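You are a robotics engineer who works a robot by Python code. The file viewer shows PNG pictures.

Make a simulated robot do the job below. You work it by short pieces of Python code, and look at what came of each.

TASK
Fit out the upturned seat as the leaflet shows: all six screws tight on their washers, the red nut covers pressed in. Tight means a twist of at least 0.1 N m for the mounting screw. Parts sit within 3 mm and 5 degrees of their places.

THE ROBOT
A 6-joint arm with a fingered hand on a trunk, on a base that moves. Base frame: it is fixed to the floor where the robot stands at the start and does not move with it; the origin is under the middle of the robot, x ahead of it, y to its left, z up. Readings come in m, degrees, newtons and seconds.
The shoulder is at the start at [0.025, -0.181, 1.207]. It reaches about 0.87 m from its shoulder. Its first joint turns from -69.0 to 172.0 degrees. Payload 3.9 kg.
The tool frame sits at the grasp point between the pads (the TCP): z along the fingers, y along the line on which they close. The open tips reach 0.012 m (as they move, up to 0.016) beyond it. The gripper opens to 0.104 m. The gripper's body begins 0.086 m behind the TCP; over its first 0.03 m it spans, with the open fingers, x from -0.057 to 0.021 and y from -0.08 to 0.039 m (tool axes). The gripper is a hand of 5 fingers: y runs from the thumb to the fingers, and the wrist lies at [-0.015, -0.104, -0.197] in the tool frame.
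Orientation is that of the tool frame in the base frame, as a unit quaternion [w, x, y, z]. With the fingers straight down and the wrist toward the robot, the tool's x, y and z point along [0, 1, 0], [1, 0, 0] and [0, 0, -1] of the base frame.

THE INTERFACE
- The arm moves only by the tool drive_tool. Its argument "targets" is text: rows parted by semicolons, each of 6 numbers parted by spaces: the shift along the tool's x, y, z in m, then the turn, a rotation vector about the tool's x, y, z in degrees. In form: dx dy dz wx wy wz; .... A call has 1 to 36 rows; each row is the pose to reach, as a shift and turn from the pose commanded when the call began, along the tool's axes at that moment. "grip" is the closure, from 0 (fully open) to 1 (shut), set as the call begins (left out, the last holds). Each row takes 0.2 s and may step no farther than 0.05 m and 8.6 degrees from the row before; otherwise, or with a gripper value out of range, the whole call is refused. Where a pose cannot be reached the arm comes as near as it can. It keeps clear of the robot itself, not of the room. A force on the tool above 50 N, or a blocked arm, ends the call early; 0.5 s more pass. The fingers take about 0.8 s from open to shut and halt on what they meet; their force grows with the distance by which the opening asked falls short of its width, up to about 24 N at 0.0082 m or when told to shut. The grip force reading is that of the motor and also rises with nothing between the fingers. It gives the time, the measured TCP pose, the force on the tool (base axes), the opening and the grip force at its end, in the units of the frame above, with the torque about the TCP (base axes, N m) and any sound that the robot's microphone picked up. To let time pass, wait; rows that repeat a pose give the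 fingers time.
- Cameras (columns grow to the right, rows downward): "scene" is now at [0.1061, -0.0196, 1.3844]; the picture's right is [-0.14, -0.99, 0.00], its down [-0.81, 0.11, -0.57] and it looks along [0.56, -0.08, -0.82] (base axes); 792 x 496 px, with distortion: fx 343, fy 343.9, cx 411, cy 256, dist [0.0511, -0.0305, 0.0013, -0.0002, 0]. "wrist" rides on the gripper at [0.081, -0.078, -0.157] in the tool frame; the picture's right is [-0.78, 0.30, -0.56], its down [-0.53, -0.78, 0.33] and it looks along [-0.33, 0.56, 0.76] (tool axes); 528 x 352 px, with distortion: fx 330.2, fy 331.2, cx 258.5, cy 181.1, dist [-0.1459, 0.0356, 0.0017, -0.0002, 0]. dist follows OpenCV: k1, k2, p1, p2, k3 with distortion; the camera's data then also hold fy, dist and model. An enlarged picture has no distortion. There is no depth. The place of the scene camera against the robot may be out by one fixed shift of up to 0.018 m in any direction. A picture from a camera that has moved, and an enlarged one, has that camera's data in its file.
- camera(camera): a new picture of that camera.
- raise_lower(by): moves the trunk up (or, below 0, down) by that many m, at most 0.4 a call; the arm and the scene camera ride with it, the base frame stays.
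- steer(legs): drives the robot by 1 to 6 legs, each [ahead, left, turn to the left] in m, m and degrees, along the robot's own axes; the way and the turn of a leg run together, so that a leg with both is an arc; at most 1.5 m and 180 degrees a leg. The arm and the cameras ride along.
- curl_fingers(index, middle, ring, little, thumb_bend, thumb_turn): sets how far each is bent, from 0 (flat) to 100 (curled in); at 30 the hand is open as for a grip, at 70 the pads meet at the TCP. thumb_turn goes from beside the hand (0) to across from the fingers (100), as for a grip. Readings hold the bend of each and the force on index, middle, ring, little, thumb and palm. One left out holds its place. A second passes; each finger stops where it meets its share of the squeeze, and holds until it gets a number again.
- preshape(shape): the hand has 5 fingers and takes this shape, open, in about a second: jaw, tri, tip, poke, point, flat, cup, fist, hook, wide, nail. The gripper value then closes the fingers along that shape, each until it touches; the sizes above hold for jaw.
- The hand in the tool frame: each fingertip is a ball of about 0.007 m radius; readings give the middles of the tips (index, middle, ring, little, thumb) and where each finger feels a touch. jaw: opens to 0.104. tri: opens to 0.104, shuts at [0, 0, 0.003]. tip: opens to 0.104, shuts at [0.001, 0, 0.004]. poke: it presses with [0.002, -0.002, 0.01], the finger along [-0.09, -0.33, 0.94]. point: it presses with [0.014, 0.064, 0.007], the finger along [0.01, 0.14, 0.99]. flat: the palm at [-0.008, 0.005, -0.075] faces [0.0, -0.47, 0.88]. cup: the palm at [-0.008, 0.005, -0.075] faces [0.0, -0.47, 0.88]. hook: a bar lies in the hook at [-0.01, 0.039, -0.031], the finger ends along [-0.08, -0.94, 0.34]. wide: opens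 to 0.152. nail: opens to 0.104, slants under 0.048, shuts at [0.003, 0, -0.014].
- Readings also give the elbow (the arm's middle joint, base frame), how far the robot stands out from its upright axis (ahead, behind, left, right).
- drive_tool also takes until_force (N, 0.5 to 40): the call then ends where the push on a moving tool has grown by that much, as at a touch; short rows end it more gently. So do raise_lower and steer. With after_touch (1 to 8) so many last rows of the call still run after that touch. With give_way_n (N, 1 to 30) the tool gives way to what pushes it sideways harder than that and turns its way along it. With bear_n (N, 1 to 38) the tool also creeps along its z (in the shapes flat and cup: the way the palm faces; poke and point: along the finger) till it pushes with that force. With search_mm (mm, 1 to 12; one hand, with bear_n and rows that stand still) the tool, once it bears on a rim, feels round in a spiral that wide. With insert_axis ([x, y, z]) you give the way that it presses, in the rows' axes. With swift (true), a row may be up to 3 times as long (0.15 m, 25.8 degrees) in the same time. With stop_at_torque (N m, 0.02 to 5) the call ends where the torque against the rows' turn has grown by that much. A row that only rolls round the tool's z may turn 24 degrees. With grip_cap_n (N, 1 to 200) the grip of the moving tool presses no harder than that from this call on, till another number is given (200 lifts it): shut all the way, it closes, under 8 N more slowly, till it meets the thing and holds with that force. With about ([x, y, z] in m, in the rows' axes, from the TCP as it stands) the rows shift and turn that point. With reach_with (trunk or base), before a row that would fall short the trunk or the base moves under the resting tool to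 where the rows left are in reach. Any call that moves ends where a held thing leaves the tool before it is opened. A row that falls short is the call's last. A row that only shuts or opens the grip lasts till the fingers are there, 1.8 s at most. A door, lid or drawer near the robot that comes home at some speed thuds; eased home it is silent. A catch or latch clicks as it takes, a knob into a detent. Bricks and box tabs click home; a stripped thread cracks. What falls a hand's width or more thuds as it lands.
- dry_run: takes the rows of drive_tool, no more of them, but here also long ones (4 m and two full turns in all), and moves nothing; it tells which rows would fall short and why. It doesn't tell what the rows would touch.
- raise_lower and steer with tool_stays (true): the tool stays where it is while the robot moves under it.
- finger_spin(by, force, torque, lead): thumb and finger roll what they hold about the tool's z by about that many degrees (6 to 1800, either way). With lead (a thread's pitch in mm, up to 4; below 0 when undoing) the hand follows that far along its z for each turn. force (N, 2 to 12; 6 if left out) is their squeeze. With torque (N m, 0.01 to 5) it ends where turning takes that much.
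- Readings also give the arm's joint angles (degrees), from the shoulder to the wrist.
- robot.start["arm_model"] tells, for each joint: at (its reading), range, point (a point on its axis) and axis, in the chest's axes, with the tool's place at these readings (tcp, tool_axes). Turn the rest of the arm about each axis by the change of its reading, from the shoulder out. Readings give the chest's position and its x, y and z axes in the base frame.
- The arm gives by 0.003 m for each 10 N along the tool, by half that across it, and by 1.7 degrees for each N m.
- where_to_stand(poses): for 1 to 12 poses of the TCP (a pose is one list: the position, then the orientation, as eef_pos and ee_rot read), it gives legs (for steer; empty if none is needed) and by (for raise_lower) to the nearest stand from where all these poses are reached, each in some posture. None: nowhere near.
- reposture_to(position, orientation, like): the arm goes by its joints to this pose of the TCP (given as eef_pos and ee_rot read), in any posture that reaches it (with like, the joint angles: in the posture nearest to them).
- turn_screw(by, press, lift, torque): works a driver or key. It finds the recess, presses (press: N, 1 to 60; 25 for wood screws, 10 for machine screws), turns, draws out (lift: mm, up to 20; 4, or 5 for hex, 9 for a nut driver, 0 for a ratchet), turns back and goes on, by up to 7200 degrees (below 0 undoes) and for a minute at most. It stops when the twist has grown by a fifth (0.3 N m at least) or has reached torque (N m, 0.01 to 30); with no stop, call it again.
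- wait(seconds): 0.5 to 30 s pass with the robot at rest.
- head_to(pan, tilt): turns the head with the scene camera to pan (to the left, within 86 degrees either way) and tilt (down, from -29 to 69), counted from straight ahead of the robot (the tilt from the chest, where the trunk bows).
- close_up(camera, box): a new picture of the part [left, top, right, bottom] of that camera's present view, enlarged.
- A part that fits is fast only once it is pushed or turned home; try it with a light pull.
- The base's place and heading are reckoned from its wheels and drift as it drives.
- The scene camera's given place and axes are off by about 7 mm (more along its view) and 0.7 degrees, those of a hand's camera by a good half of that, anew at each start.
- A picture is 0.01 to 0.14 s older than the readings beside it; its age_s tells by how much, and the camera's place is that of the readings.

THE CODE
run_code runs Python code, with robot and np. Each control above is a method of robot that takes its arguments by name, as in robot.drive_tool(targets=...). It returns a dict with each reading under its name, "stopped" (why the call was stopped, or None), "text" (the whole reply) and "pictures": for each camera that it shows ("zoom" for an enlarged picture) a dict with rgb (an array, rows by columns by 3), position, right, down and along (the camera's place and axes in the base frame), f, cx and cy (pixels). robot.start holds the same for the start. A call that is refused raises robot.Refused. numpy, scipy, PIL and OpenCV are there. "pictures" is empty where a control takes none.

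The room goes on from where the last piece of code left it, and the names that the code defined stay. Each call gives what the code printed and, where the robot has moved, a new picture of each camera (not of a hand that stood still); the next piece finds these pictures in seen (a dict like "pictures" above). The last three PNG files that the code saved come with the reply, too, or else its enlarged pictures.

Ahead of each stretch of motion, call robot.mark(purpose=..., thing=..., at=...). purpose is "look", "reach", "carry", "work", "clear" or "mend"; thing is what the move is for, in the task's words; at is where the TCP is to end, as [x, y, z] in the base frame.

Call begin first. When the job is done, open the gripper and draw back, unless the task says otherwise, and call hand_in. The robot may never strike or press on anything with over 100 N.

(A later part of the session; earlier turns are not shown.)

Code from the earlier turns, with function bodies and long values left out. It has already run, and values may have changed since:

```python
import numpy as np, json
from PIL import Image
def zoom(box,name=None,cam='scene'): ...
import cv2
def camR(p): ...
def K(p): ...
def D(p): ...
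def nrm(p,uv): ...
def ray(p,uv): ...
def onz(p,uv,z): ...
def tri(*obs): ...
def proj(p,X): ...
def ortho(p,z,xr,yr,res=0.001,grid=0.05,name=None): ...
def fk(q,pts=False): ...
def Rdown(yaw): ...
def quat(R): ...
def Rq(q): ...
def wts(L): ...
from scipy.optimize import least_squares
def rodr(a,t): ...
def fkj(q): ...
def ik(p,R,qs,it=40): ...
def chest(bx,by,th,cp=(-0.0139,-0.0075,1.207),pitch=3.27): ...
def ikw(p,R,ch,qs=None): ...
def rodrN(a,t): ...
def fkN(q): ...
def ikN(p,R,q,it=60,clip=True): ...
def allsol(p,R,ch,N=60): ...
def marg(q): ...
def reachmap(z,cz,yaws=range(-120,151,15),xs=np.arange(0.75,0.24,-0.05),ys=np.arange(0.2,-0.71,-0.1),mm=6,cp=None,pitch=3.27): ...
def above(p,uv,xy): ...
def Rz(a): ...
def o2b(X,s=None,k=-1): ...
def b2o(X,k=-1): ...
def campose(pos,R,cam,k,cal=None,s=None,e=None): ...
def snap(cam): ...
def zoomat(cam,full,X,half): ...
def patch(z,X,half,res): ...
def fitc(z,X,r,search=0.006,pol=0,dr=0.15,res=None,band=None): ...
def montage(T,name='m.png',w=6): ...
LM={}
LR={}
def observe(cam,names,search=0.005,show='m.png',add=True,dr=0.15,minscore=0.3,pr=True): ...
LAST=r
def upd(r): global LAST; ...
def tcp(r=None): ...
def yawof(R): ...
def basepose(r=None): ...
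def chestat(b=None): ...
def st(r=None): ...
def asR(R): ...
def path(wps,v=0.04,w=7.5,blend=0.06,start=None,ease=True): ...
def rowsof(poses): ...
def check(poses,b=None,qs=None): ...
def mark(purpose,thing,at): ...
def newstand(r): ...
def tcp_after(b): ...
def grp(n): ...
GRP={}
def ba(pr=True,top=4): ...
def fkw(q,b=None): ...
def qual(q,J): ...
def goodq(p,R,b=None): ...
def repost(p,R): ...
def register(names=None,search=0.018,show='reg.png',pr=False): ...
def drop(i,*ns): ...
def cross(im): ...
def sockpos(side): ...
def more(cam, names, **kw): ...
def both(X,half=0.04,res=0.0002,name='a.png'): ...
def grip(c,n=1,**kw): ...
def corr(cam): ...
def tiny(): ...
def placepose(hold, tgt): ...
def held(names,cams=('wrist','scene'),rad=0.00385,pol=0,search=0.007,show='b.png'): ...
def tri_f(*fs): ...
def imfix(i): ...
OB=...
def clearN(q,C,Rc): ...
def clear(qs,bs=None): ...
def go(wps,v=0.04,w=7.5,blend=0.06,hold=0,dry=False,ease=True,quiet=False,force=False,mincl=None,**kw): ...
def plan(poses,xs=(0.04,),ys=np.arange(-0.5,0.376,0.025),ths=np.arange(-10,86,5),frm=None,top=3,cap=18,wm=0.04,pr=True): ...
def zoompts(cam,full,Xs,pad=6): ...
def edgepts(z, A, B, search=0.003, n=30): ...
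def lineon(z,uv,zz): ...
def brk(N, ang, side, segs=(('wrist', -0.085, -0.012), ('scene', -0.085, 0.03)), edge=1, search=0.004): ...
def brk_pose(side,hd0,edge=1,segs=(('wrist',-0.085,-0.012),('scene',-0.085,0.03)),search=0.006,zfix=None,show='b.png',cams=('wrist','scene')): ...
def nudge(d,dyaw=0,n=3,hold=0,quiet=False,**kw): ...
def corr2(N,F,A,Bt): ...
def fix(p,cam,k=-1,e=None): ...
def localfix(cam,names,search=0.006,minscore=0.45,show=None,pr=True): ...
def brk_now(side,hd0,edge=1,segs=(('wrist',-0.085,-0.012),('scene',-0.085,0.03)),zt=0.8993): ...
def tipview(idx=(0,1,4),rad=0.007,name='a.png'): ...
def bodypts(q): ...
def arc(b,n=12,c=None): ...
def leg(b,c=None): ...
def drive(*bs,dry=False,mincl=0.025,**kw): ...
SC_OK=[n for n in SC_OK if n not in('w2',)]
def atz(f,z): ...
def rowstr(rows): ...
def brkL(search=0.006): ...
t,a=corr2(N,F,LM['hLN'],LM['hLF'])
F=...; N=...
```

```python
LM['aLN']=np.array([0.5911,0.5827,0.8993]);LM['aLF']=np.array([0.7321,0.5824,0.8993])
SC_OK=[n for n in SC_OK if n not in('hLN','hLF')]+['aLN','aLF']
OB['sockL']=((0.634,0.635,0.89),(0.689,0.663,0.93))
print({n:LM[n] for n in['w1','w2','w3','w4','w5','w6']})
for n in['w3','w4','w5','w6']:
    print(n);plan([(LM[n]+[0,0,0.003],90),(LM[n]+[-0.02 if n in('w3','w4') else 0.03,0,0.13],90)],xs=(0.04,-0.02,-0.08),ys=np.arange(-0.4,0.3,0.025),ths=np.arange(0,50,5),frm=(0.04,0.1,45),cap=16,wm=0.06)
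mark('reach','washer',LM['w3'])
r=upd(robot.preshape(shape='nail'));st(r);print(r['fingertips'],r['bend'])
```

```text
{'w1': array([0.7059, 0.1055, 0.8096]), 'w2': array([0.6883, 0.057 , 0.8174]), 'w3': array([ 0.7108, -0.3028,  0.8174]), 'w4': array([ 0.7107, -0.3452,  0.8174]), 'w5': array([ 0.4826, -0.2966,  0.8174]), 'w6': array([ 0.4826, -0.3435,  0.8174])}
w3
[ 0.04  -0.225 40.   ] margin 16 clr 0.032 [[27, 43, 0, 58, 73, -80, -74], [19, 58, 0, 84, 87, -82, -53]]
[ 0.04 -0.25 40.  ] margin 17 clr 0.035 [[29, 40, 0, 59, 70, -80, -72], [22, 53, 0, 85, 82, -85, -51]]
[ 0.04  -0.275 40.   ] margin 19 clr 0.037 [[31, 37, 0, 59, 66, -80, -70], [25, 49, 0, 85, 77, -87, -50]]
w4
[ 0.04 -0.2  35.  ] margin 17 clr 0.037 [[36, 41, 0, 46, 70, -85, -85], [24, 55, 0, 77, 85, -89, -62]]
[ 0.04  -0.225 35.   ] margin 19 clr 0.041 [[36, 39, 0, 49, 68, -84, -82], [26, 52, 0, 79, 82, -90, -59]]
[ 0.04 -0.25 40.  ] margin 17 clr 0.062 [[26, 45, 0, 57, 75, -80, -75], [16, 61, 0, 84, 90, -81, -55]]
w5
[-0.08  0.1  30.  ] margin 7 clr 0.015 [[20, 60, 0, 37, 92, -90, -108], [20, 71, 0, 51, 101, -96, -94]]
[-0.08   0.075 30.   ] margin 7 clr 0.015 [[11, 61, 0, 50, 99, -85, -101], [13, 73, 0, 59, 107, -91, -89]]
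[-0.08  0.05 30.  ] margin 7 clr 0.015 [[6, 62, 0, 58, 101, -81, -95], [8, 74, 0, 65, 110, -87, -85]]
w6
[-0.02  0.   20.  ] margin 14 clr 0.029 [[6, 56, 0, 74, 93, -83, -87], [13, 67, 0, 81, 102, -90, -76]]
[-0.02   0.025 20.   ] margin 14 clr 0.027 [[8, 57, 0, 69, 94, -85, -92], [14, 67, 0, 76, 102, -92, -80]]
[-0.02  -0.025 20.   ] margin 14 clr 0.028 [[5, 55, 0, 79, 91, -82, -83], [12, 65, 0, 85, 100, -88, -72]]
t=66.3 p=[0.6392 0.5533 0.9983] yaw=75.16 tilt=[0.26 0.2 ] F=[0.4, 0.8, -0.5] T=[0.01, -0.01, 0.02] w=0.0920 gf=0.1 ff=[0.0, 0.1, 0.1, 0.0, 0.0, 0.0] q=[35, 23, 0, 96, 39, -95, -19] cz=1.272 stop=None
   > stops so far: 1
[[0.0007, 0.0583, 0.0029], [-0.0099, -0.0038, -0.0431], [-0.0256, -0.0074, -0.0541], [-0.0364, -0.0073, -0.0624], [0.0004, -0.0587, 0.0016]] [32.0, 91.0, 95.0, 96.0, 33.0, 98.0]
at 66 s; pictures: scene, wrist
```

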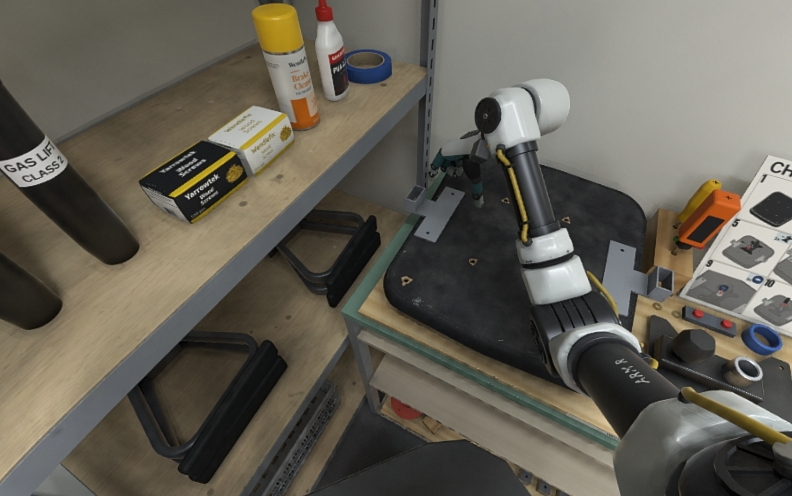

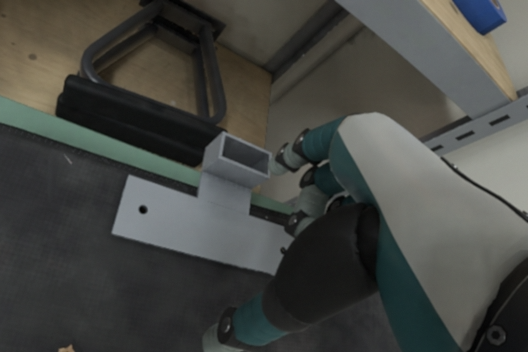

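```python
for n in['w3','w4']:
  for y in(-75,-60,-45,45,60):
    print(n,y,end=' ');plan([(LM[n]+[0,0,0.003],y),(LM[n]+[-0.04,0.02,0.15],y)],xs=(0.04,),ys=np.arange(-0.3,0.3,0.025),ths=np.arange(-10,60,5),frm=(0.04,0.2,45),cap=18,wm=0.06,top=1)
for n in['aRN','aRF']:
  for y in(-60,-30,0,30):
    print(n,y,end=' ');plan([(LM[n]+[0,0,0.003],y),(LM[n]+[0,0,0.07],y)],xs=(0.04,),ys=np.arange(-0.3,0.38,0.025),ths=np.arange(0,80,5),frm=(0.04,0.0,20),cap=18,wm=0.06,top=1)
a=ortho(imfix(5),0.816,(0.66,0.78),(-0.39,-0.26),0.0003,0.01,'a.png')
```

```text
w3 -75 [ 0.04   0.125 25.   ] margin 12 clr 0.067 [[36, 35, 0, 36, -9, -70, 83], [23, 47, 0, 80, 7, -103, 83]]
w3 -60 [ 0.04   0.125 20.   ] margin 20 clr 0.069 [[36, 31, 0, 41, -9, -63, 67], [26, 41, 0, 82, 4, -95, 67]]
w3 -45 [ 0.04   0.125 20.   ] margin 19 clr 0.055 [[29, 34, 0, 50, 1, -59, 53], [19, 48, 0, 88, 15, -87, 59]]
w3 45 [ 0.04  -0.275 40.   ] margin 12 clr 0.024 [[12, 36, 0, 84, 42, -59, -10], [10, 49, 0, 110, 47, -75, 11]]
w3 60 [ 0.04 -0.3  40.  ] margin 17 clr 0.043 [[18, 35, 0, 78, 51, -65, -30], [17, 45, 0, 105, 55, -79, -8]]
w4 -75 [ 0.04  0.1  25.  ] margin 14 clr 0.049 [[38, 36, 0, 33, -9, -67, 81], [21, 49, 0, 79, 9, -101, 83]]
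w4 -60 [ 0.04  0.1  20.  ] margin 18 clr 0.045 [[37, 32, 0, 38, -8, -61, 66], [25, 44, 0, 80, 6, -93, 67]]
w4 -45 [ 0.04  0.1  20.  ] margin 18 clr 0.037 [[30, 35, 0, 47, 2, -56, 51], [18, 50, 0, 86, 17, -85, 59]]
w4 45 [ 0.04 -0.3  35.  ] margin 18 clr 0.045 [[18, 31, 0, 80, 40, -63, -17], [17, 39, 0, 107, 43, -82, 2]]
w4 60 [ 0.04  -0.225 30.   ] margin 18 clr 0.036 [[25, 35, 0, 69, 57, -69, -46], [20, 47, 0, 99, 63, -80, -21]]
aRN -60 [ 0.04   0.375 15.   ] margin 7 clr 0.048 [[23, -4, 0, 91, -39, -99, 64], [29, -4, 0, 96, -41, -108, 58]]
aRN -30 [ 0.04   0.375 15.   ] margin 13 clr 0.061 [[16, 1, 0, 103, -24, -90, 39], [23, 1, 0, 108, -24, -100, 34]]
aRN 0 [ 0.04   0.375 15.   ] margin 18 clr 0.071 [[12, 12, 0, 110, 2, -85, 17], [18, 13, 0, 116, 4, -97, 17]]
aRN 30 [ 0.04  0.1  40.  ] margin 17 clr 0.077 [[13, 6, 0, 111, 0, -86, 10], [19, 7, 0, 117, 1, -98, 10]]
aRF -60 [ 0.04   0.375 20.   ] margin 19 clr 0.079 [[44, 7, 0, 55, -31, -88, 74], [47, 7, 0, 61, -31, -96, 68]]
aRF -30 [ 0.04   0.125 40.   ] margin 19 clr 0.064 [[38, 7, 0, 66, -28, -87, 64], [42, 7, 0, 72, -28, -95, 59]]
aRF 0 [ 0.04   0.075 40.   ] margin 18 clr 0.069 [[36, 6, 0, 71, -17, -76, 37], [41, 7, 0, 77, -16, -86, 34]]
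aRF 30 [ 0.04   0.075 35.   ] margin 18 clr 0.079 [[39, 6, 0, 71, 4, -71, 3], [43, 7, 0, 77, 4, -81, 3]]
at 66 s; pictures: a.png
```

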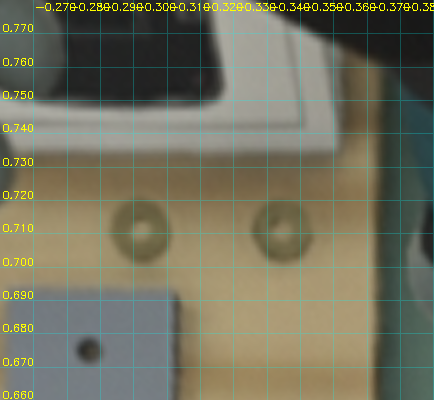

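```python
mark('reach','washer',LM['w3'])
r=drive((0.04,0.12,20))
o=register(show=None);ba(pr=False)
W='w3';YW=-62
hov=LM[W]+[0,0,0.03]
Q=go([(LM[W]+[-0.06,0.06,0.15],-35),(LM[W]+[-0.008,0.003,0.07],YW),(hov,YW)],dry=True);tiny()
```

```text
sweep clearance 0.054 hand-drivers at step 15, base max x 0.048, tcp x max 0.693 end [0.677 0.021 0.998] yaw 48 | base [ 0.0421  0.117  19.051 ]
t=69.1 p=[0.6762 0.0064 0.9977] yaw=47.22 tilt=[0.4  0.08] F=[1.0, 0.0, -0.2] T=[0.03, -0.05, -0.02] w=0.0986 gf=0.1 ff=[0.0, 0.0, 0.0, 0.1, 0.0, 0.1] q=[35, 23, 0, 96, 39, -95, -19] cz=1.272 stop=None
   > stops so far: 1
registered on 14/14: shift at base [-2.1  0.4] mm, turn 0.29 deg, rms 0.10 mm; out: []
rows 17, model err 0.0001, quality 17 (end 25), clearance 0.028 cam-leaf3 at step 16, end q [36, 31, 0, 48, -9, -70, 68]
every row is in reach
at 69 s; pictures: scene, wrist, m.png
```

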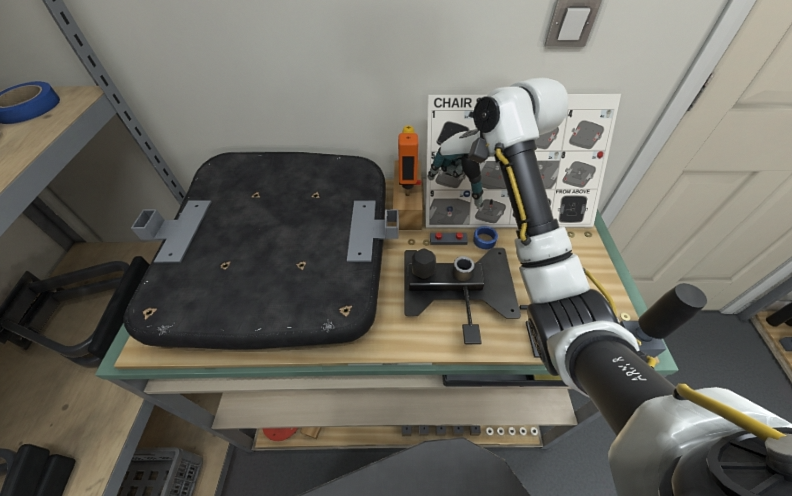

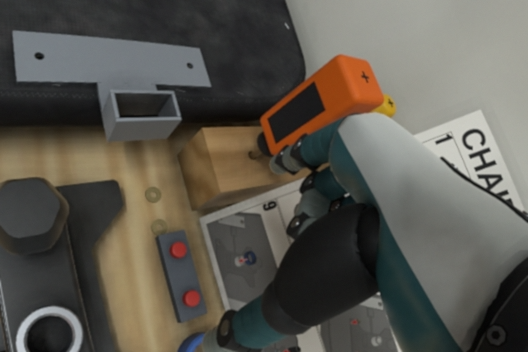

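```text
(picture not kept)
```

```python
LM['w1']=LM['w2']+[0.002,0.036,0];LR['w1']=(0.009,0)
for n in['w2','w3','w4','w5','w6']: LR[n]=(0.009,0)
o=observe('wrist',['w1','w2','aRN','aRF'],search=0.006,show='a.png',dr=0.05)
o=more('scene',['w1','w2'],search=0.006,show='b.png',dr=0.05)
fw=snap('wrist');fs=snap('scene')
for n,uw,us in[('r1',(179,248),(439,234)),('r2',(193,297),(459,234))]:
    LM[n],er=tri((fw,uw),(fs,us));LR[n]=(0.0055,0);GRP[n]='cov';print(n,LM[n],er)
ba()
r=go([(LM[W]+[-0.06,0.06,0.15],-35),(LM[W]+[-0.008,0.003,0.07],YW),(hov,YW)],grip=0.72);print(r['fingertips'],r['bend'])
o=observe('wrist',['w3','w4'],search=0.005,show='c.png',dr=0.05,add=False)
```

```text
w1 [0.6893 0.0924 0.8173] d(mm)=[-1.02 -0.55] r=9.26 s=0.71
w2 [0.6869 0.0564 0.8173] d(mm)=[-1.39 -0.5 ] r=8.97 s=0.60
aRN [0.5872 0.2027 0.8993] d(mm)=[-1.13 -0.27] r=3.75 s=0.99
aRF [0.728  0.2024 0.8993] d(mm)=[-1.45 -0.68] r=3.73 s=0.99
w1 [0.6901 0.0934 0.8173] d(mm)=[-0.19  0.42] r=9.43 s=0.91
w2 [0.6884 0.0568 0.8173] d(mm)=[ 0.03 -0.12] r=8.99 s=0.59
r1 [0.6902 0.0278 0.8448] [6.65097986147173e-05, 6.650979861469241e-05]
r2 [ 0.6917 -0.021   0.8424] [0.0005416211891116946, 0.0005416211891116744]
scene [-5.7  7.4  2.8 -1.6 -6.5  4.1 -3.1 -1.5 -5.6] +- [0.4 1.4 1.8 5.3 4.2 4.4 4.4 5.5 4.4]
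wrist [ 2.7 -3.6 -4.1 -0.4  0.8 -0.2] +- [1.9 1.6 2.  0.9 1.  0.8]
z {'arm': (np.float64(0.8993), np.float64(0.5)), 'brk': (np.float64(0.8203), np.float64(0.6)), 'mech': (np.float64(0.8325), np.float64(0.5)), 'scr': (np.float64(0.8354), np.float64(0.6)), 'seat': (np.float64(0.8947), np.float64(0.5)), 'wash': (np.float64(0.8171), np.float64(0.6))}
stand [ -1.3   0.9 -11.3] +- [0.9 0.8 1. ]
median res 0.43 worst [(24, 'w1', np.float64(3.8)), (5, 'w3', np.float64(2.8)), (3, 'w3', np.float64(2.6)), (19, 'w2', np.float64(1.4))] e/sig rms 0.48
t=73.3 p=[ 0.7121 -0.3014  0.8475] yaw=-62.05 tilt=[-0.31 -0.19] F=[-0.8, 0.2, -0.6] T=[-0.01, -0.03, -0.02] w=0.0300 gf=0.1 ff=[0.0, 0.0, 0.0, 0.1, 0.0, 0.1] q=[35, 31, 0, 49, -9, -71, 68] cz=1.272 stop=None
   > joints allow a turn about the tool's z of: [20.0, -90.0]
   > stops so far: 1
[[0.0013, 0.0221, -0.0139], [-0.0081, -0.0034, -0.0462], [-0.0256, -0.0074, -0.0541], [-0.0364, -0.0073, -0.0624], [0.0012, -0.0228, -0.0149]] [70.0, 93.0, 95.0, 96.0, 50.0, 100.0]
w3 [ 0.7146 -0.3029  0.8171] d(mm)=[ 3.78 -0.5 ] r=8.99 s=0.66
w4 [ 0.7144 -0.3451  0.8171] d(mm)=[ 3.69 -0.37] r=8.99 s=0.51
at 73 s; pictures: scene, wrist, a.png, b.png, c.png
```

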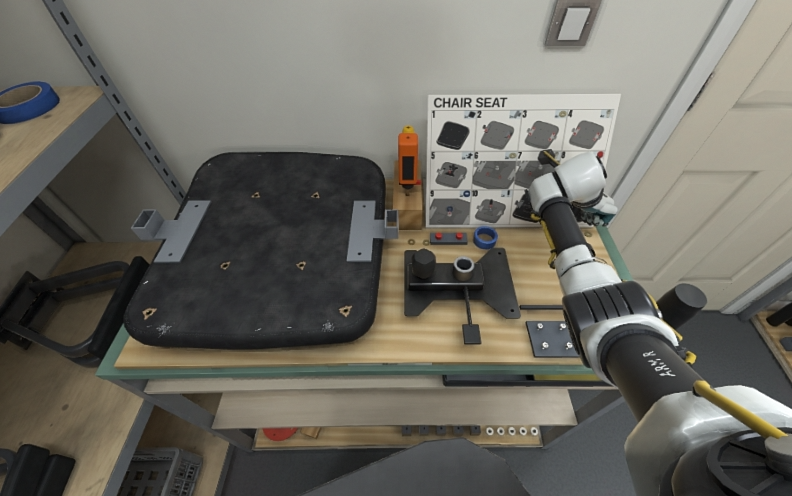

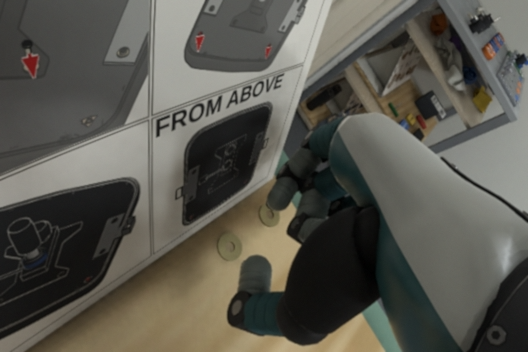

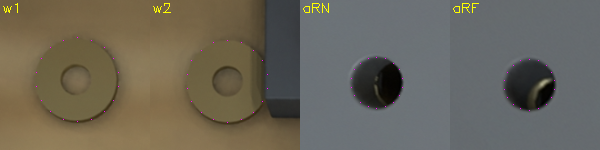

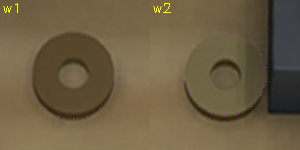

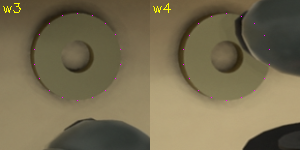

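```python
drop(24,'w1');drop(25,'w1')
o=observe('wrist',['w3','w4'],search=0.005,show=None,dr=0.05,pr=False)
o=observe('scene',SC_OK,search=0.004,dr=0.06,show=None,pr=False,minscore=0.7)
ba();print(corr('wrist')*1000)
o=observe('wrist',['w3','w4'],search=0.005,show=None,dr=0.05,add=False)
print(tcp()[0]);tipview((0,4),name='a.png')
z=zoom([195,150,345,330],'b.png','wrist')
```

```text
scene [-5.6  7.1  2.4 -1.6 -6.8  4.4 -3.  -2.7 -5.4] +- [0.4 1.4 1.8 5.3 4.2 4.3 4.4 5.4 4.4]
wrist [ 3.  -3.1 -4.6  0.4  2.  -0.2] +- [1.9 1.5 2.  0.6 0.6 0.6]
z {'arm': (np.float64(0.8993), np.float64(0.5)), 'brk': (np.float64(0.8204), np.float64(0.6)), 'mech': (np.float64(0.8325), np.float64(0.5)), 'scr': (np.float64(0.8355), np.float64(0.6)), 'seat': (np.float64(0.8947), np.float64(0.5)), 'wash': (np.float64(0.8172), np.float64(0.6))}
stand [ -2.    0.8 -11.4] +- [0.9 0.8 0.9]
median res 0.42 worst [(5, 'w3', np.float64(2.7)), (3, 'w3', np.float64(2.7)), (5, 'bRF', np.float64(1.3)), (19, 'w2', np.float64(1.2))] e/sig rms 0.49
[-0.5296  2.3533  0.4011 -0.3279  0.034   0.1349]
w3 [ 0.7116 -0.3035  0.8172] d(mm)=[0.01 0.  ] r=9.02 s=0.70
w4 [ 0.7115 -0.3459  0.8172] d(mm)=[0.03 0.03] r=9.01 s=0.52
[ 0.7113 -0.3016  0.8475]
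at 73 s; pictures: a.png, b.png
```

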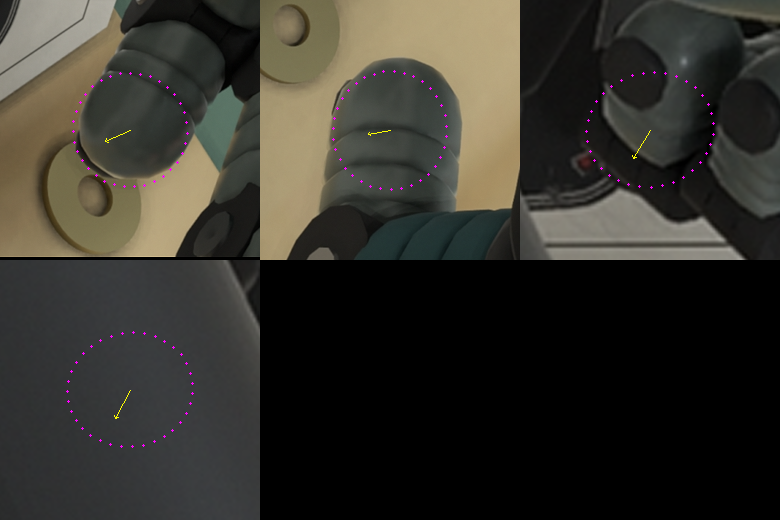

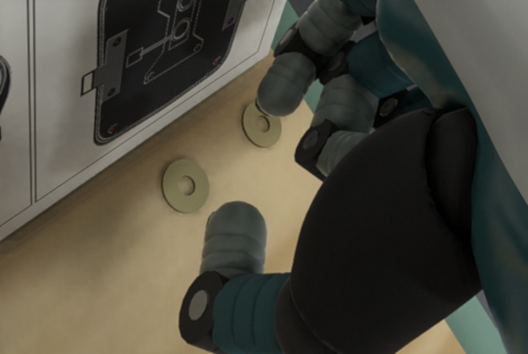

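```python
def tcp_true():
    raw=robot.camera(camera='wrist')['pictures']['wrist'];a=fix(raw,'wrist',e=np.zeros(6));b=fix(raw,'wrist');p,R=tcp();Re=camR(b)@camR(a).T
    return b['position']+Re@(p-a['position']),Re@R
PIN=np.array([0.0018,0,0])
def over(X,yaw,z): R=Rdown(yaw);p=np.array(X)-R@PIN;p[2]=z;return p
def rel_go(p_goal,yaw,vias=(),**kw):
    # goal given in the frame of the corrected hand camera
    pt,Rt=tcp_true();p,R=tcp();d=p-pt
    return go([(np.array(v)+d,y) for v,y in vias]+[(np.array(p_goal)+d,yaw)],**kw)
ZBOARD=0.8157;YW=-72
mark('reach','washer',over(LM[W],YW,0.809))
r=rel_go(over(LM[W],YW,0.8145),YW,vias=[(over(LM[W],YW,0.828),YW)],v=0.015,w=5,blend=0.008,mincl=0.005,until_force=3)
def seew(n,X=None,show='c.png',search=0.004):
    X=LM[n] if X is None else X;full=snap('wrist');z=zoomat('wrist',full,X,0.016);f=fitc(z,X,0.009,search,0,0.04);g=fitc(z,f['C'],0.0032,0.0012,0,0.1)
    p,R=tcp_true();print('washer',f['C'],'r %.2f s %.2f'%(f['r']*1000,f['score']),'hole d',((g['C']-f['C'])*1000).round(2),'r %.2f s %.2f'%(g['r']*1000,g['score']),'in tool',(R.T@(f['C']-p)*1000).round(2))
    if show: Image.fromarray(np.hstack([cv2.resize(f['tile'],(240,240)),cv2.resize(z['rgb'],(360,240),interpolation=cv2.INTER_AREA)])).save(show)
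    return f
f=seew(W)
```

```text
Traceback (most recent call last):
  File "code65", line 13, in <module>
    r=rel_go(over(LM[W],YW,0.8145),YW,vias=[(over(LM[W],YW,0.828),YW)],v=0.015,w=5,blend=0.008,mincl=0.005,until_force=3)
  File "code65", line 10, in rel_go
    return go([(np.array(v)+d,y) for v,y in vias]+[(np.array(p_goal)+d,yaw)],**kw)
  File "code34", line 12, in go
    if not force and('would fall short' in t or cl<(MINCL if mincl is None else mincl)): raise Exception('not run: '+msg+' | '+t.split('\n')[0])
                                                                                         ^^^^^^^^^^^^^^^^^^^^^^^^^^^^^^^^^^^^^^^^^^^^^^^^^^^^^^^
Exception: not run: rows 5, model err 0.0002, quality 11 (end 11), clearance 0.004 cam-leaf3 at step 3, end q [44, 28, 0, 28, -17, -64, 80] | every row is in reach
at 73 s; pictures: scene, wrist
```

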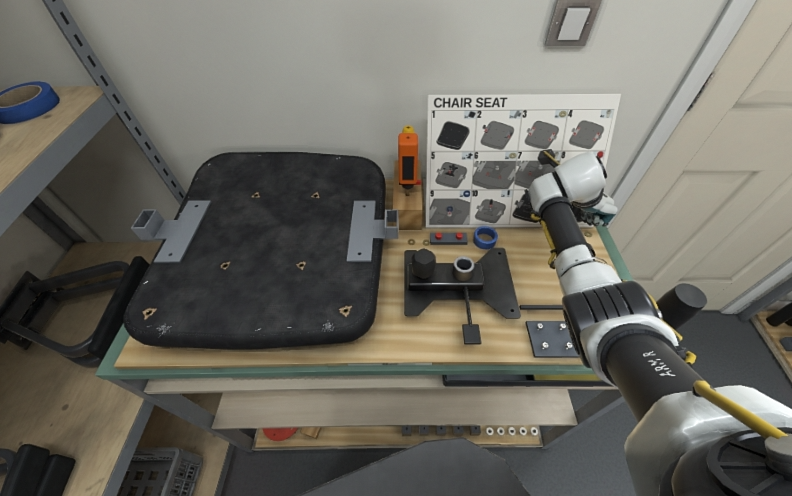

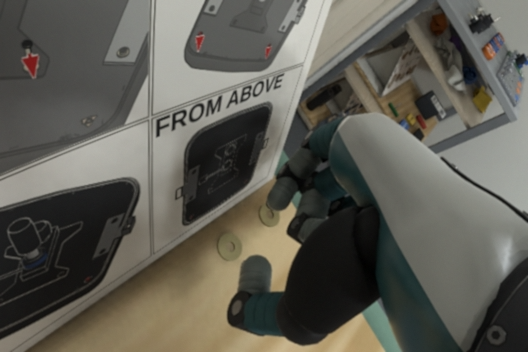

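```python
sift=cv2.SIFT_create(contrastThreshold=0.02)
def feats(p,up=2):
    g=cv2.resize(cv2.cvtColor(p['rgb'],cv2.COLOR_RGB2GRAY),None,fx=up,fy=up,interpolation=cv2.INTER_CUBIC);k,d=sift.detectAndCompute(g,None);return (np.array([x.pt for x in k])+0.5)/up-0.5,d
def match3d(a,b,tol=0.001):
    ka,da=feats(a);kb,db=feats(b);M=cv2.BFMatcher().knnMatch(da,db,k=2);X=[]
    for m,n in M:
        if m.distance<0.8*n.distance:
            x,e=tri((a,ka[m.queryIdx]),(b,kb[m.trainIdx]))
            if max(e)<tol: X.append(x)
    return np.array(X)
X=np.vstack([match3d(imfix(4),imfix(2)),match3d(imfix(1),imfix(5)),match3d(imfix(4),imfix(5))])
X=X[(X[:,0]>0.73)&(X[:,0]<0.95)&(X[:,1]<0.05)&(X[:,1]>-0.36)&(X[:,2]>0.83)&(X[:,2]<1.1)]
c=least_squares(lambda c:c[0]+c[1]*(X[:,2]-0.816)+c[2]*(X[:,1]+0.15)-X[:,0],[0.73,0.6,0],loss='cauchy',f_scale=0.002).x;print(len(X),c,np.degrees(np.arctan(c[1])))
LEAF=c
fw=snap('wrist');p,R=tcp_true()
zz=fix(zoom([195,110,345,330],'b.png','wrist'),'wrist')
def intool(z,uv,x=0.008):
    o_,d=ray(z,uv);o_=R.T@(o_-p);d=R.T@d;return o_+d*(x-o_[0])/d[0]
print(intool(fw,(237,306)),intool(fw,(283,164)),intool(fw,(296,146)))
```

```text
497 [0.7305 0.5746 0.0052] 29.882598096691506
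[ 0.008  -0.043  -0.0206] [ 0.008   0.0443 -0.017 ] [ 0.008   0.0545 -0.0254]
at 73 s; pictures: b.png
```

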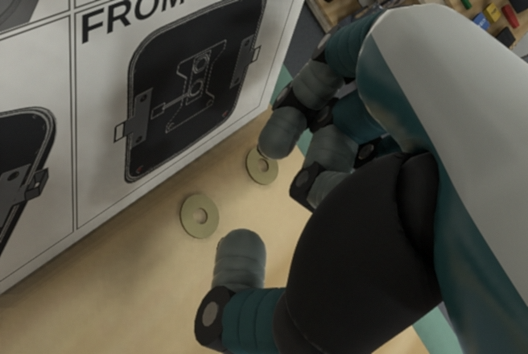

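```python
for k in['leaf1','leaf2','leaf3','leaf4']: OB.pop(k)
def clearN(q,C,Rc):
    S,rad,nm=bodypts(q);W=np.einsum('nij,nkj->nki',Rc,S)+C[:,None];out=[]
    for k,(lo,hi) in OB.items():
        d=np.maximum(np.array(lo)-W,W-np.array(hi));out.append(np.linalg.norm(np.maximum(d,0),axis=2)+np.minimum(d.max(2),0)-rad)
    d=np.stack([(LEAF[0]+LEAF[1]*(W[...,2]-0.816)-W[...,0])*0.867,W[...,1]-0.06,-0.365-W[...,1],W[...,2]-1.10],-1)
    out.append(np.linalg.norm(np.maximum(d,0),axis=2)+np.minimum(d.max(2),0)-rad)
    return np.stack(out,1),nm
def clear(qs,bs=None):
    qs=np.atleast_2d(np.array(qs,float));Cs=[chestat(b) for b in (bs if bs is not None else [None]*len(qs))]
    d,nm=clearN(qs,np.array([c[0] for c in Cs]),np.array([c[1] for c in Cs]));i,j,k=np.unravel_index(d.argmin(),d.shape)
    return d.min(),'%s-%s at step %d'%(nm[k],(list(OB)+['leaflet'])[j],i)
def seew(n,X=None,show='c.png',search=0.004):
    X=LM[n] if X is None else X;full=snap('wrist');z=zoomat('wrist',full,X,0.016);f=fitc(z,X,0.009,search,0,0.04);g=fitc(z,f['C'],0.0032,0.0012,0,0.1)
    p,R=tcp_true();print('washer',f['C'],'r %.2f s %.2f'%(f['r']*1000,f['score']),'hole d',((g['C']-f['C'])*1000).round(2),'r %.2f s %.2f'%(g['r']*1000,g['score']),'in tool',(R.T@(f['C']-p)*1000).round(2))
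    if show: Image.fromarray(np.hstack([cv2.resize(f['tile'],(240,240)),cv2.resize(z['rgb'],(360,240),interpolation=cv2.INTER_AREA)])).save(show)
    return f
YW=-75
r=rel_go(over(LM[W],YW,0.8145),YW,vias=[(over(LM[W],YW,0.828),YW)],v=0.015,w=5,blend=0.008,mincl=0.005,until_force=3)
f=seew(W)
```

```text
t=75.2 p=[ 0.711  -0.3062  0.8147] yaw=-74.55 tilt=[-0.03  0.23] F=[-0.2, -0.3, 0.4] T=[0.03, 0.03, -0.02] w=0.0300 gf=0.1 ff=[0.0, 0.0, 0.0, 0.0, 0.1, 0.0] q=[45, 27, 0, 27, -18, -66, 82] cz=1.272 stop=None
   > joints allow a turn about the tool's z of: [0.0, -90.0]
   > stops so far: 1
washer [ 0.7127 -0.3029  0.8172] r 8.93 s 0.71 hole d [-0.01 -0.01  0.  ] r 3.33 s 0.94 in tool [ 2.57 -2.66 -2.44]
at 75 s; pictures: scene, wrist, c.png
```

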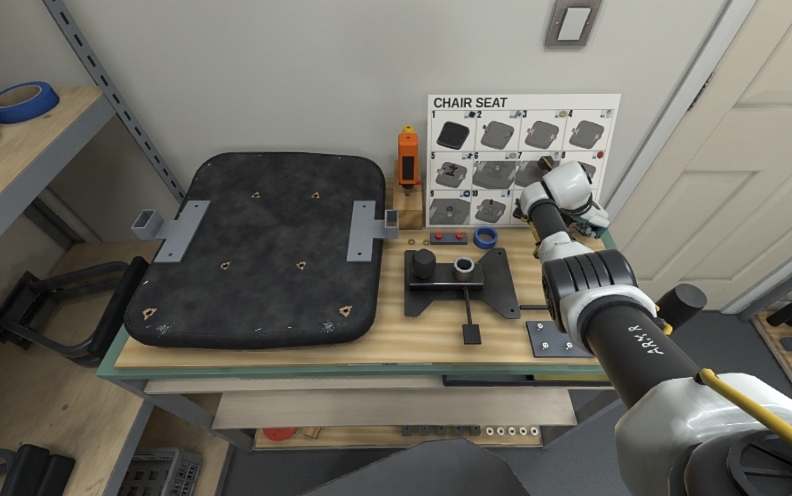

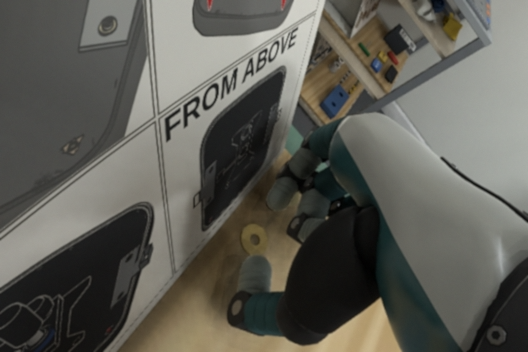

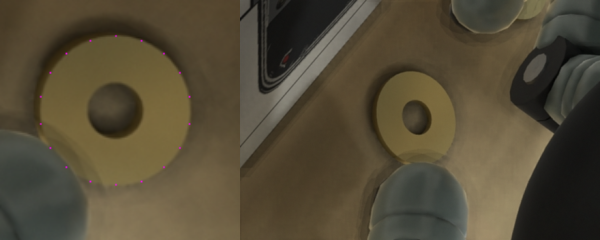

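```python
def rows_tool(rows,quiet=False,**kw):
    r=upd(robot.drive_tool(targets=rowstr([np.r_[x,np.zeros(6-len(x))] for x in rows]),**kw))
    if not quiet or r['stopped']: st(r)
    return r
r=rows_tool([[0.0006,-0.002,0.001],[0.0008,-0.0026,0.002],[0.0008,-0.0026,0.002],[0.0008,-0.0026,0.002]],bear_n=3)
print(r['fingertips']);f=seew(W)
```

```text
t=76.4 p=[ 0.7101 -0.3033  0.8075] yaw=-74.67 tilt=[-0.03  0.23] F=[-0.5, -0.7, 2.3] T=[-0.03, -0.04, -0.02] w=0.0300 gf=0.0 ff=[2.4, 0.1, 0.1, 0.0, 0.0, 0.0] q=[46, 27, 0, 24, -19, -64, 83] cz=1.272 stop=None
   > mean force: [-0.27, -0.19, 0.76]
   > touch: [[0.006, 0.018, -0.0068], -, -, -, -]
   > joints allow a turn about the tool's z of: [0.0, -90.0]
   > stops so far: 1
[[0.0013, 0.0221, -0.0139], [-0.0081, -0.0034, -0.0462], [-0.0256, -0.0074, -0.0541], [-0.0364, -0.0073, -0.0624], [0.0012, -0.0228, -0.0149]]
washer [ 0.7125 -0.3045  0.8172] r 9.06 s 0.84 hole d [-0.01 -0.    0.  ] r 3.37 s 0.97 in tool [ 2.    1.74 -9.66]
at 76 s; pictures: scene, wrist, c.png
```

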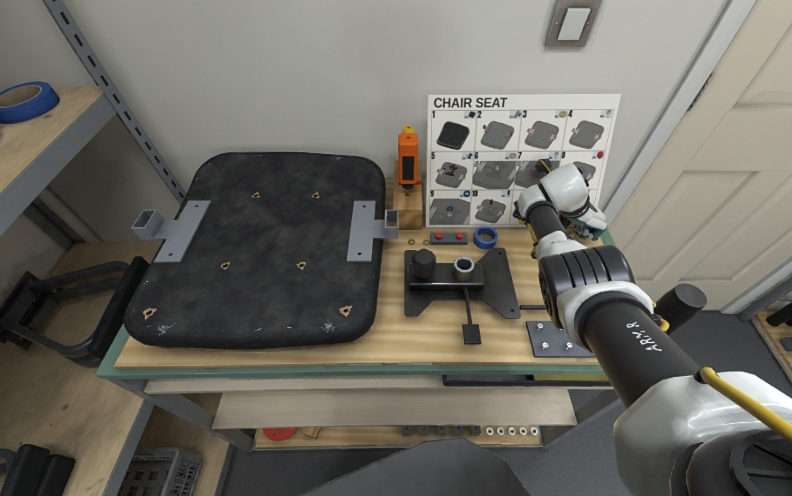

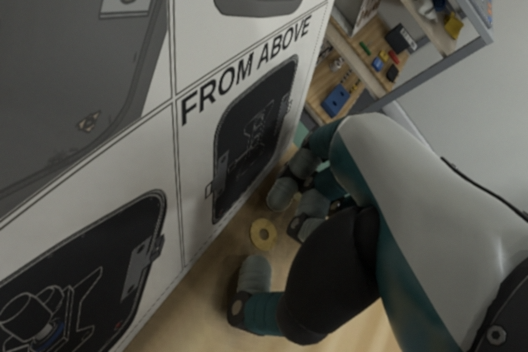

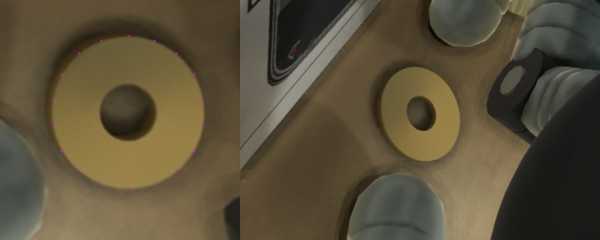

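```python
r=rows_tool([[0,0.001,0,-0.8,0,0],[0,0.0015,0,-1.3,0,0],[0,0.0015,0,-1.3,0,0],[0,0.0015,0,-1.3,0,0]],bear_n=3)
r=rows_tool([[0,0,0]]*3,grip=1.0,grip_cap_n=5,bear_n=3)
print(r['fingertips'],r['bend'])
z=zoom([215,160,315,300],'c.png','wrist')
```

```text
t=77.8 p=[ 0.7117 -0.3046  0.8076] yaw=-74.56 tilt=[ 0.72 -1.06] F=[-0.1, 0.8, 2.7] T=[-0.01, 0.01, -0.01] w=0.0291 gf=0.0 ff=[1.8, 0.0, 0.0, 0.0, 0.8, 0.0] q=[45, 27, 0, 26, -20, -64, 84] cz=1.272 stop=None
   > mean force: [-0.3, 0.87, 2.92]
   > touch: [[0.0052, 0.0188, -0.0059], -, -, -, [0.0, -0.0241, -0.0071]]
   > joints allow a turn about the tool's z of: [0.0, -90.0]
   > stops so far: 1
t=78.9 p=[ 0.7115 -0.3045  0.8088] yaw=-74.67 tilt=[ 0.71 -1.06] F=[0.6, 1.2, 1.1] T=[-0.02, -0.01, -0.03] w=0.0102 gf=4.8 ff=[3.6, 0.1, 0.1, 0.0, 2.8, 0.1] q=[45, 27, 0, 26, -20, -64, 84] cz=1.272 stop=None
   > mean force: [0.13, -0.61, 3.27]
   > touch: [[0.0019, 0.0067, -0.0067], -, -, -, [-0.0008, -0.0112, -0.0066]]
   > joints allow a turn about the tool's z of: [0.0, -90.0]
   > stops so far: 1
[[0.0027, 0.0104, -0.012], [-0.0081, -0.0034, -0.0462], [-0.0256, -0.0074, -0.0541], [-0.0364, -0.0073, -0.0624], [0.0024, -0.0156, -0.0142]] [74.0, 93.0, 95.0, 96.0, 50.0, 100.0]
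at 79 s; pictures: scene, wrist, c.png
```

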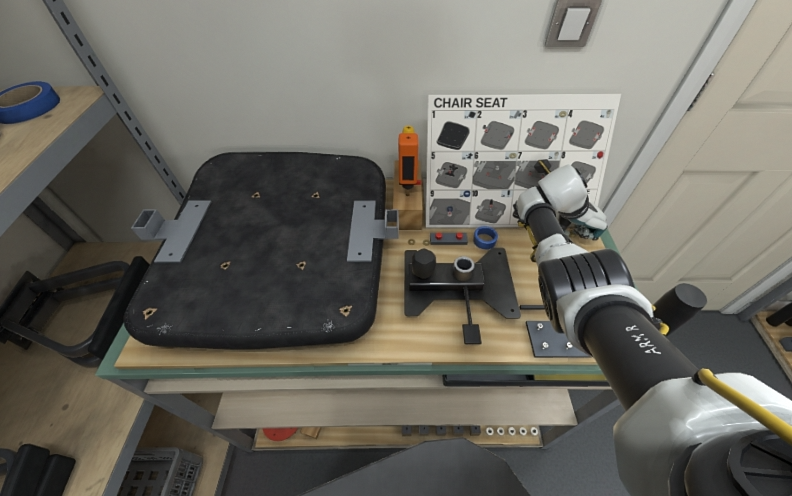

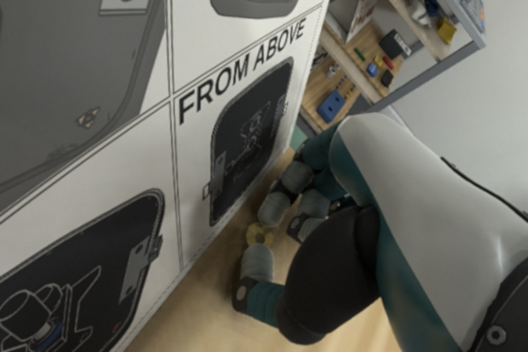

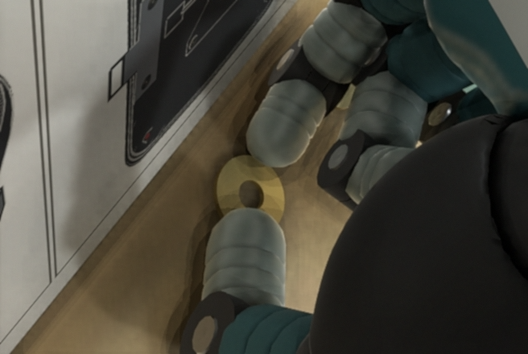

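```python
mark('carry','washer',LM['aRF'])
r=rows_tool([[0,0,-0.004],[0,0,-0.012],[0,0,-0.02],[0,0,-0.028]])
print(r['fingertips'])
def heldw(guess=None,show='c.png',pr=True):
    p,R=tcp_true();g=np.array([0.002,-0.002,-0.0078]) if guess is None else guess
    X=p+R@g;z=zoomat('wrist',snap('wrist'),X,0.014);f=fitc(z,X,0.009,0.004,0,0.04);h=fitc(z,f['C'],0.00335,0.0015,0,0.06)
    v=R.T@(f['C']-p);u=R.T@(h['C']-p)
    if pr: print('held washer rim',(v*1000).round(2),'r %.2f s %.2f'%(f['r']*1000,f['score']),'hole',(u*1000).round(2),'r %.2f s %.2f'%(h['r']*1000,h['score']))
    if show: Image.fromarray(np.hstack([cv2.resize(f['tile'],(240,240)),cv2.resize(h['tile'],(240,240)),cv2.resize(z['rgb'],(360,240),interpolation=cv2.INTER_AREA)])).save(show)
    return v,u
v,u=heldw()
```

```text
t=80.9 p=[ 0.7102 -0.3051  0.8361] yaw=-74.67 tilt=[ 0.71 -1.06] F=[0.7, 0.1, 0.8] T=[0.06, 0.03, 0.02] w=0.0098 gf=4.7 ff=[6.2, 0.1, 0.0, 0.0, 6.1, 0.1] q=[41, 28, 0, 37, -17, -72, 81] cz=1.272 stop=None
   > touch: [[0.0008, 0.0069, -0.0083], -, -, -, [-0.0011, -0.0105, -0.0065]]
   > joints allow a turn about the tool's z of: [10.0, -100.0]
   > stops so far: 1
[[0.0028, 0.0123, -0.0135], [-0.0078, -0.0024, -0.0566], [-0.0241, -0.0061, -0.0635], [-0.0362, -0.0055, -0.0687], [0.0018, -0.0148, -0.0146]]
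held washer rim [ 2.49 -2.15 -7.8 ] r 9.00 s 0.44 hole [ 2.49 -2.16 -7.8 ] r 3.43 s 0.74
at 81 s; pictures: scene, wrist, c.png
```

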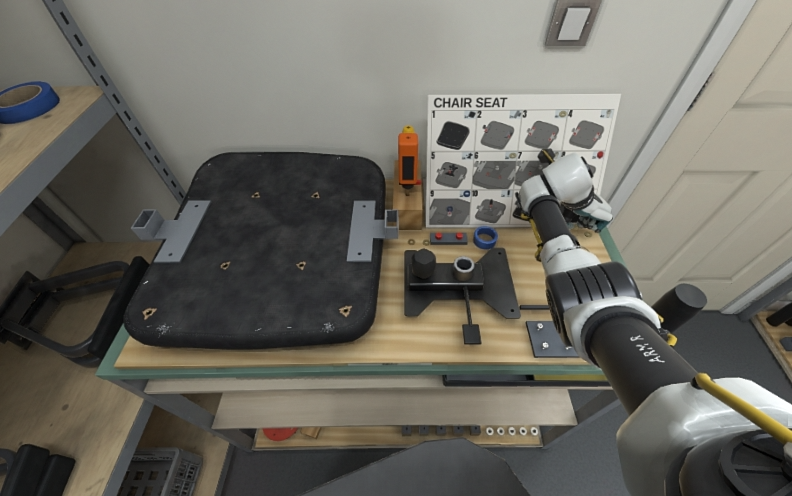

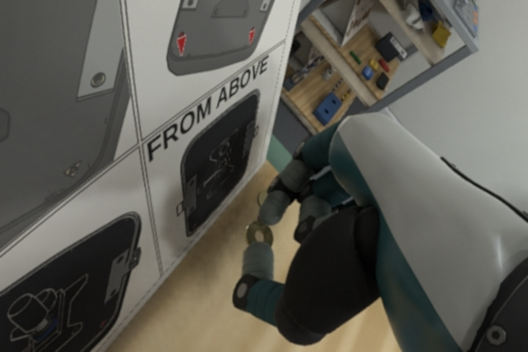

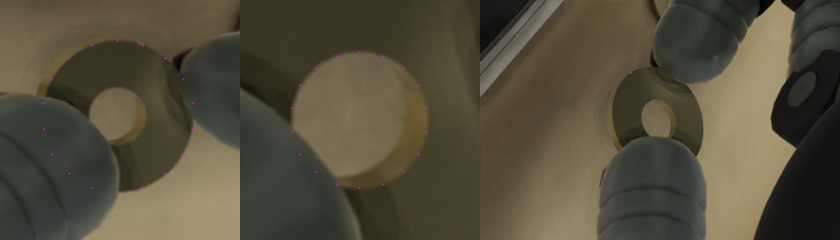

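```python
HW=u.copy()
def wpose(hole,yaw,h): return LM[hole]+[0,0,0.0018+h]-Rdown(yaw)@HW
HOLE='aRF';YP=50
B=plan([(wpose(HOLE,YP,0),YP),(wpose(HOLE,YP,0.06),YP)],ys=np.arange(-0.1,0.38,0.025),ths=np.arange(20,80,5),cap=20)
r=go([(np.array([0.68,-0.29,0.89]),-62),(np.array([0.64,-0.08,0.975]),15)],v=0.04,w=7,mincl=0.008)
r=drive(tuple(B))
o=register(show=None);ba(pr=False)
r=go([(wpose(HOLE,YP,0.06)+[-0.03,0,0],YP),(wpose(HOLE,YP,0.032),YP)],mincl=0.01)
v,u=heldw(HW)
o=observe('wrist',['aRF','aRN','mRF','mLF'],search=0.006,show='b.png',dr=0.06,add=False)
```

```text
[ 0.04   0.175 25.   ] margin 22 clr 0.050 [[42, 10, 0, 66, 26, -75, -29], [45, 11, 0, 72, 25, -83, -26]]
[ 0.04   0.125 30.   ] margin 22 clr 0.050 [[41, 10, 0, 67, 23, -74, -24], [44, 11, 0, 73, 23, -82, -21]]
[ 0.04  0.15 30.  ] margin 25 clr 0.050 [[39, 13, 0, 70, 26, -75, -24], [42, 14, 0, 76, 26, -83, -21]]
t=85.2 p=[ 0.6414 -0.0796  0.9747] yaw=14.46 tilt=[0.16 0.02] F=[-0.4, -0.2, 0.4] T=[0.01, -0.02, 0.0] w=0.0104 gf=3.0 ff=[3.8, 0.0, 0.0, 0.1, 3.8, 0.0] q=[18, 34, 0, 110, 29, -87, 15] cz=1.271 stop=None
   > touch: [[-0.0014, 0.0066, -0.0083], -, -, -, [-0.001, -0.0099, -0.007]]
   > joints allow a turn about the tool's z of: [90.0, -90.0]
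   > stops so far: 1
sweep clearance 0.089 hand-drivers at step 19, base max x 0.040, tcp x max 0.658 end [0.658 0.038 0.975] yaw 20 | base [ 0.0423  0.1738 25.0469]
t=86.9 p=[0.6584 0.0389 0.9744] yaw=20.28 tilt=[0.16 0.03] F=[-0.2, 0.1, 0.7] T=[-0.01, -0.01, 0.04] w=0.0104 gf=2.9 ff=[3.9, 0.0, 0.0, 0.0, 3.9, 0.1] q=[18, 34, 0, 110, 29, -87, 15] cz=1.272 stop=None
   > touch: [[-0.001, 0.0058, -0.0085], -, -, -, [-0.0006, -0.0104, -0.0072]]
   > stops so far: 1
registered on 13/13: shift at base [-0.2  0.3] mm, turn 0.00 deg, rms 0.27 mm; out: []
t=89.2 p=[0.7341 0.2024 0.927 ] yaw=49.78 tilt=[-0.15 -0.07] F=[-0.1, 0.6, 0.6] T=[0.01, -0.01, -0.02] w=0.0097 gf=5.2 ff=[5.8, 0.1, 0.0, 0.0, 5.7, 0.0] q=[44, 10, 0, 70, 25, -80, -27] cz=1.272 stop=None
   > touch: [[0.0026, 0.0067, -0.0077], -, -, -, [0.0002, -0.0103, -0.0068]]
   > joints allow a turn about the tool's z of: [120.0, -40.0]
   > stops so far: 1
held washer rim [ 4.49 -3.59 -7.79] r 9.39 s 0.41 hole [ 4.32 -2.89 -7.8 ] r 3.34 s 0.69
aRF [0.7287 0.2042 0.8993] d(mm)=[-0.59  1.53] r=3.72 s=0.97
mRF [0.7706 0.3224 0.8947] d(mm)=[-0.71  0.86] r=3.53 s=0.76
at 89 s; pictures: scene, wrist, c.png, b.png
```

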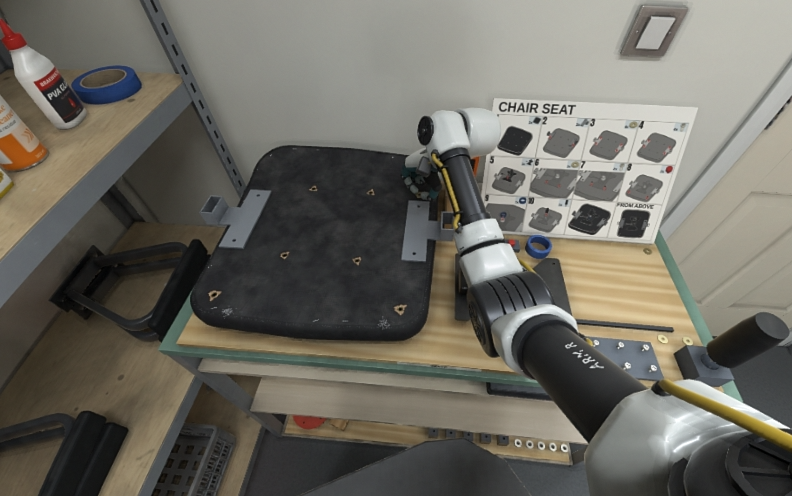

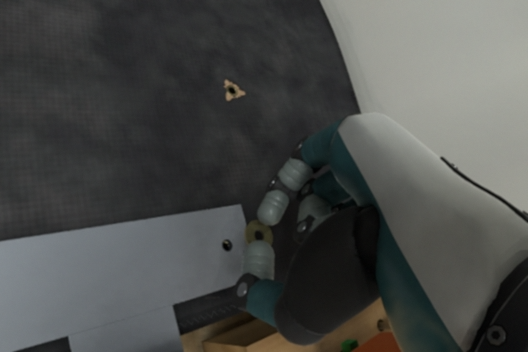

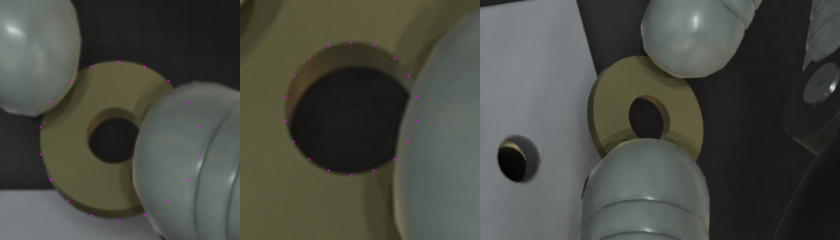

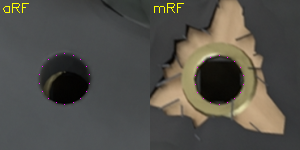

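```python
rr=robot.camera(camera='wrist');print(rr.keys());print(rr['text'])
pw=rr['pictures']['wrist'];print(pw['position'],pw['age_s'])
Rt=Rq(LAST['ee_rot']);print(LAST['eef_pos'],LAST['ee_rot'],Rt.T@(pw['position']-np.array(LAST['eef_pos'])),'\n',(Rt.T@camR(pw)).T)
s=robot.start;Rt=Rq(s['ee_rot']);pw0=s['pictures']['wrist'];print(Rt.T@(pw0['position']-np.array(s['eef_pos'])),'\n',(Rt.T@camR(pw0)).T)
print({k:(v['position'],v['age_s']) for k,v in LAST['pictures'].items()},seen['wrist']['position'])
d=robot.dry_run(targets='0 0 0 0 0 0');print(d.keys(),d['text'])
```

```text
dict_keys(['stopped', 'text', 'taken', 'pictures'])
taken
[0.6222 0.1993 1.0824] 0.075
[0.7355, 0.2084, 0.927] [-0.001, 0.338, 0.941, -0.001] [ 0.0818 -0.0795 -0.1551] 
 [[-0.7751  0.2957 -0.5583]
 [-0.5359 -0.7757  0.3332]
 [-0.3346  0.5575  0.7598]]
[ 0.082  -0.0749 -0.157 ] 
 [[-0.7757  0.2947 -0.558 ]
 [-0.5349 -0.7762  0.3337]
 [-0.3348  0.5573  0.7598]]
{} [0.6222 0.1993 1.0824]
dict_keys(['stopped', 'text', 'every row is in reach', 'fingertips at the last pose, as now bent (base frame)', 'pictures']) every row is in reach
fingertips at the last pose, as now bent (base frame): [[0.738, 0.221, 0.939], [0.738, 0.202, 0.982], [0.75, 0.189, 0.99], [0.759, 0.181, 0.995], [0.722, 0.199, 0.941]]
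at 89 s; pictures: scene, wrist
```

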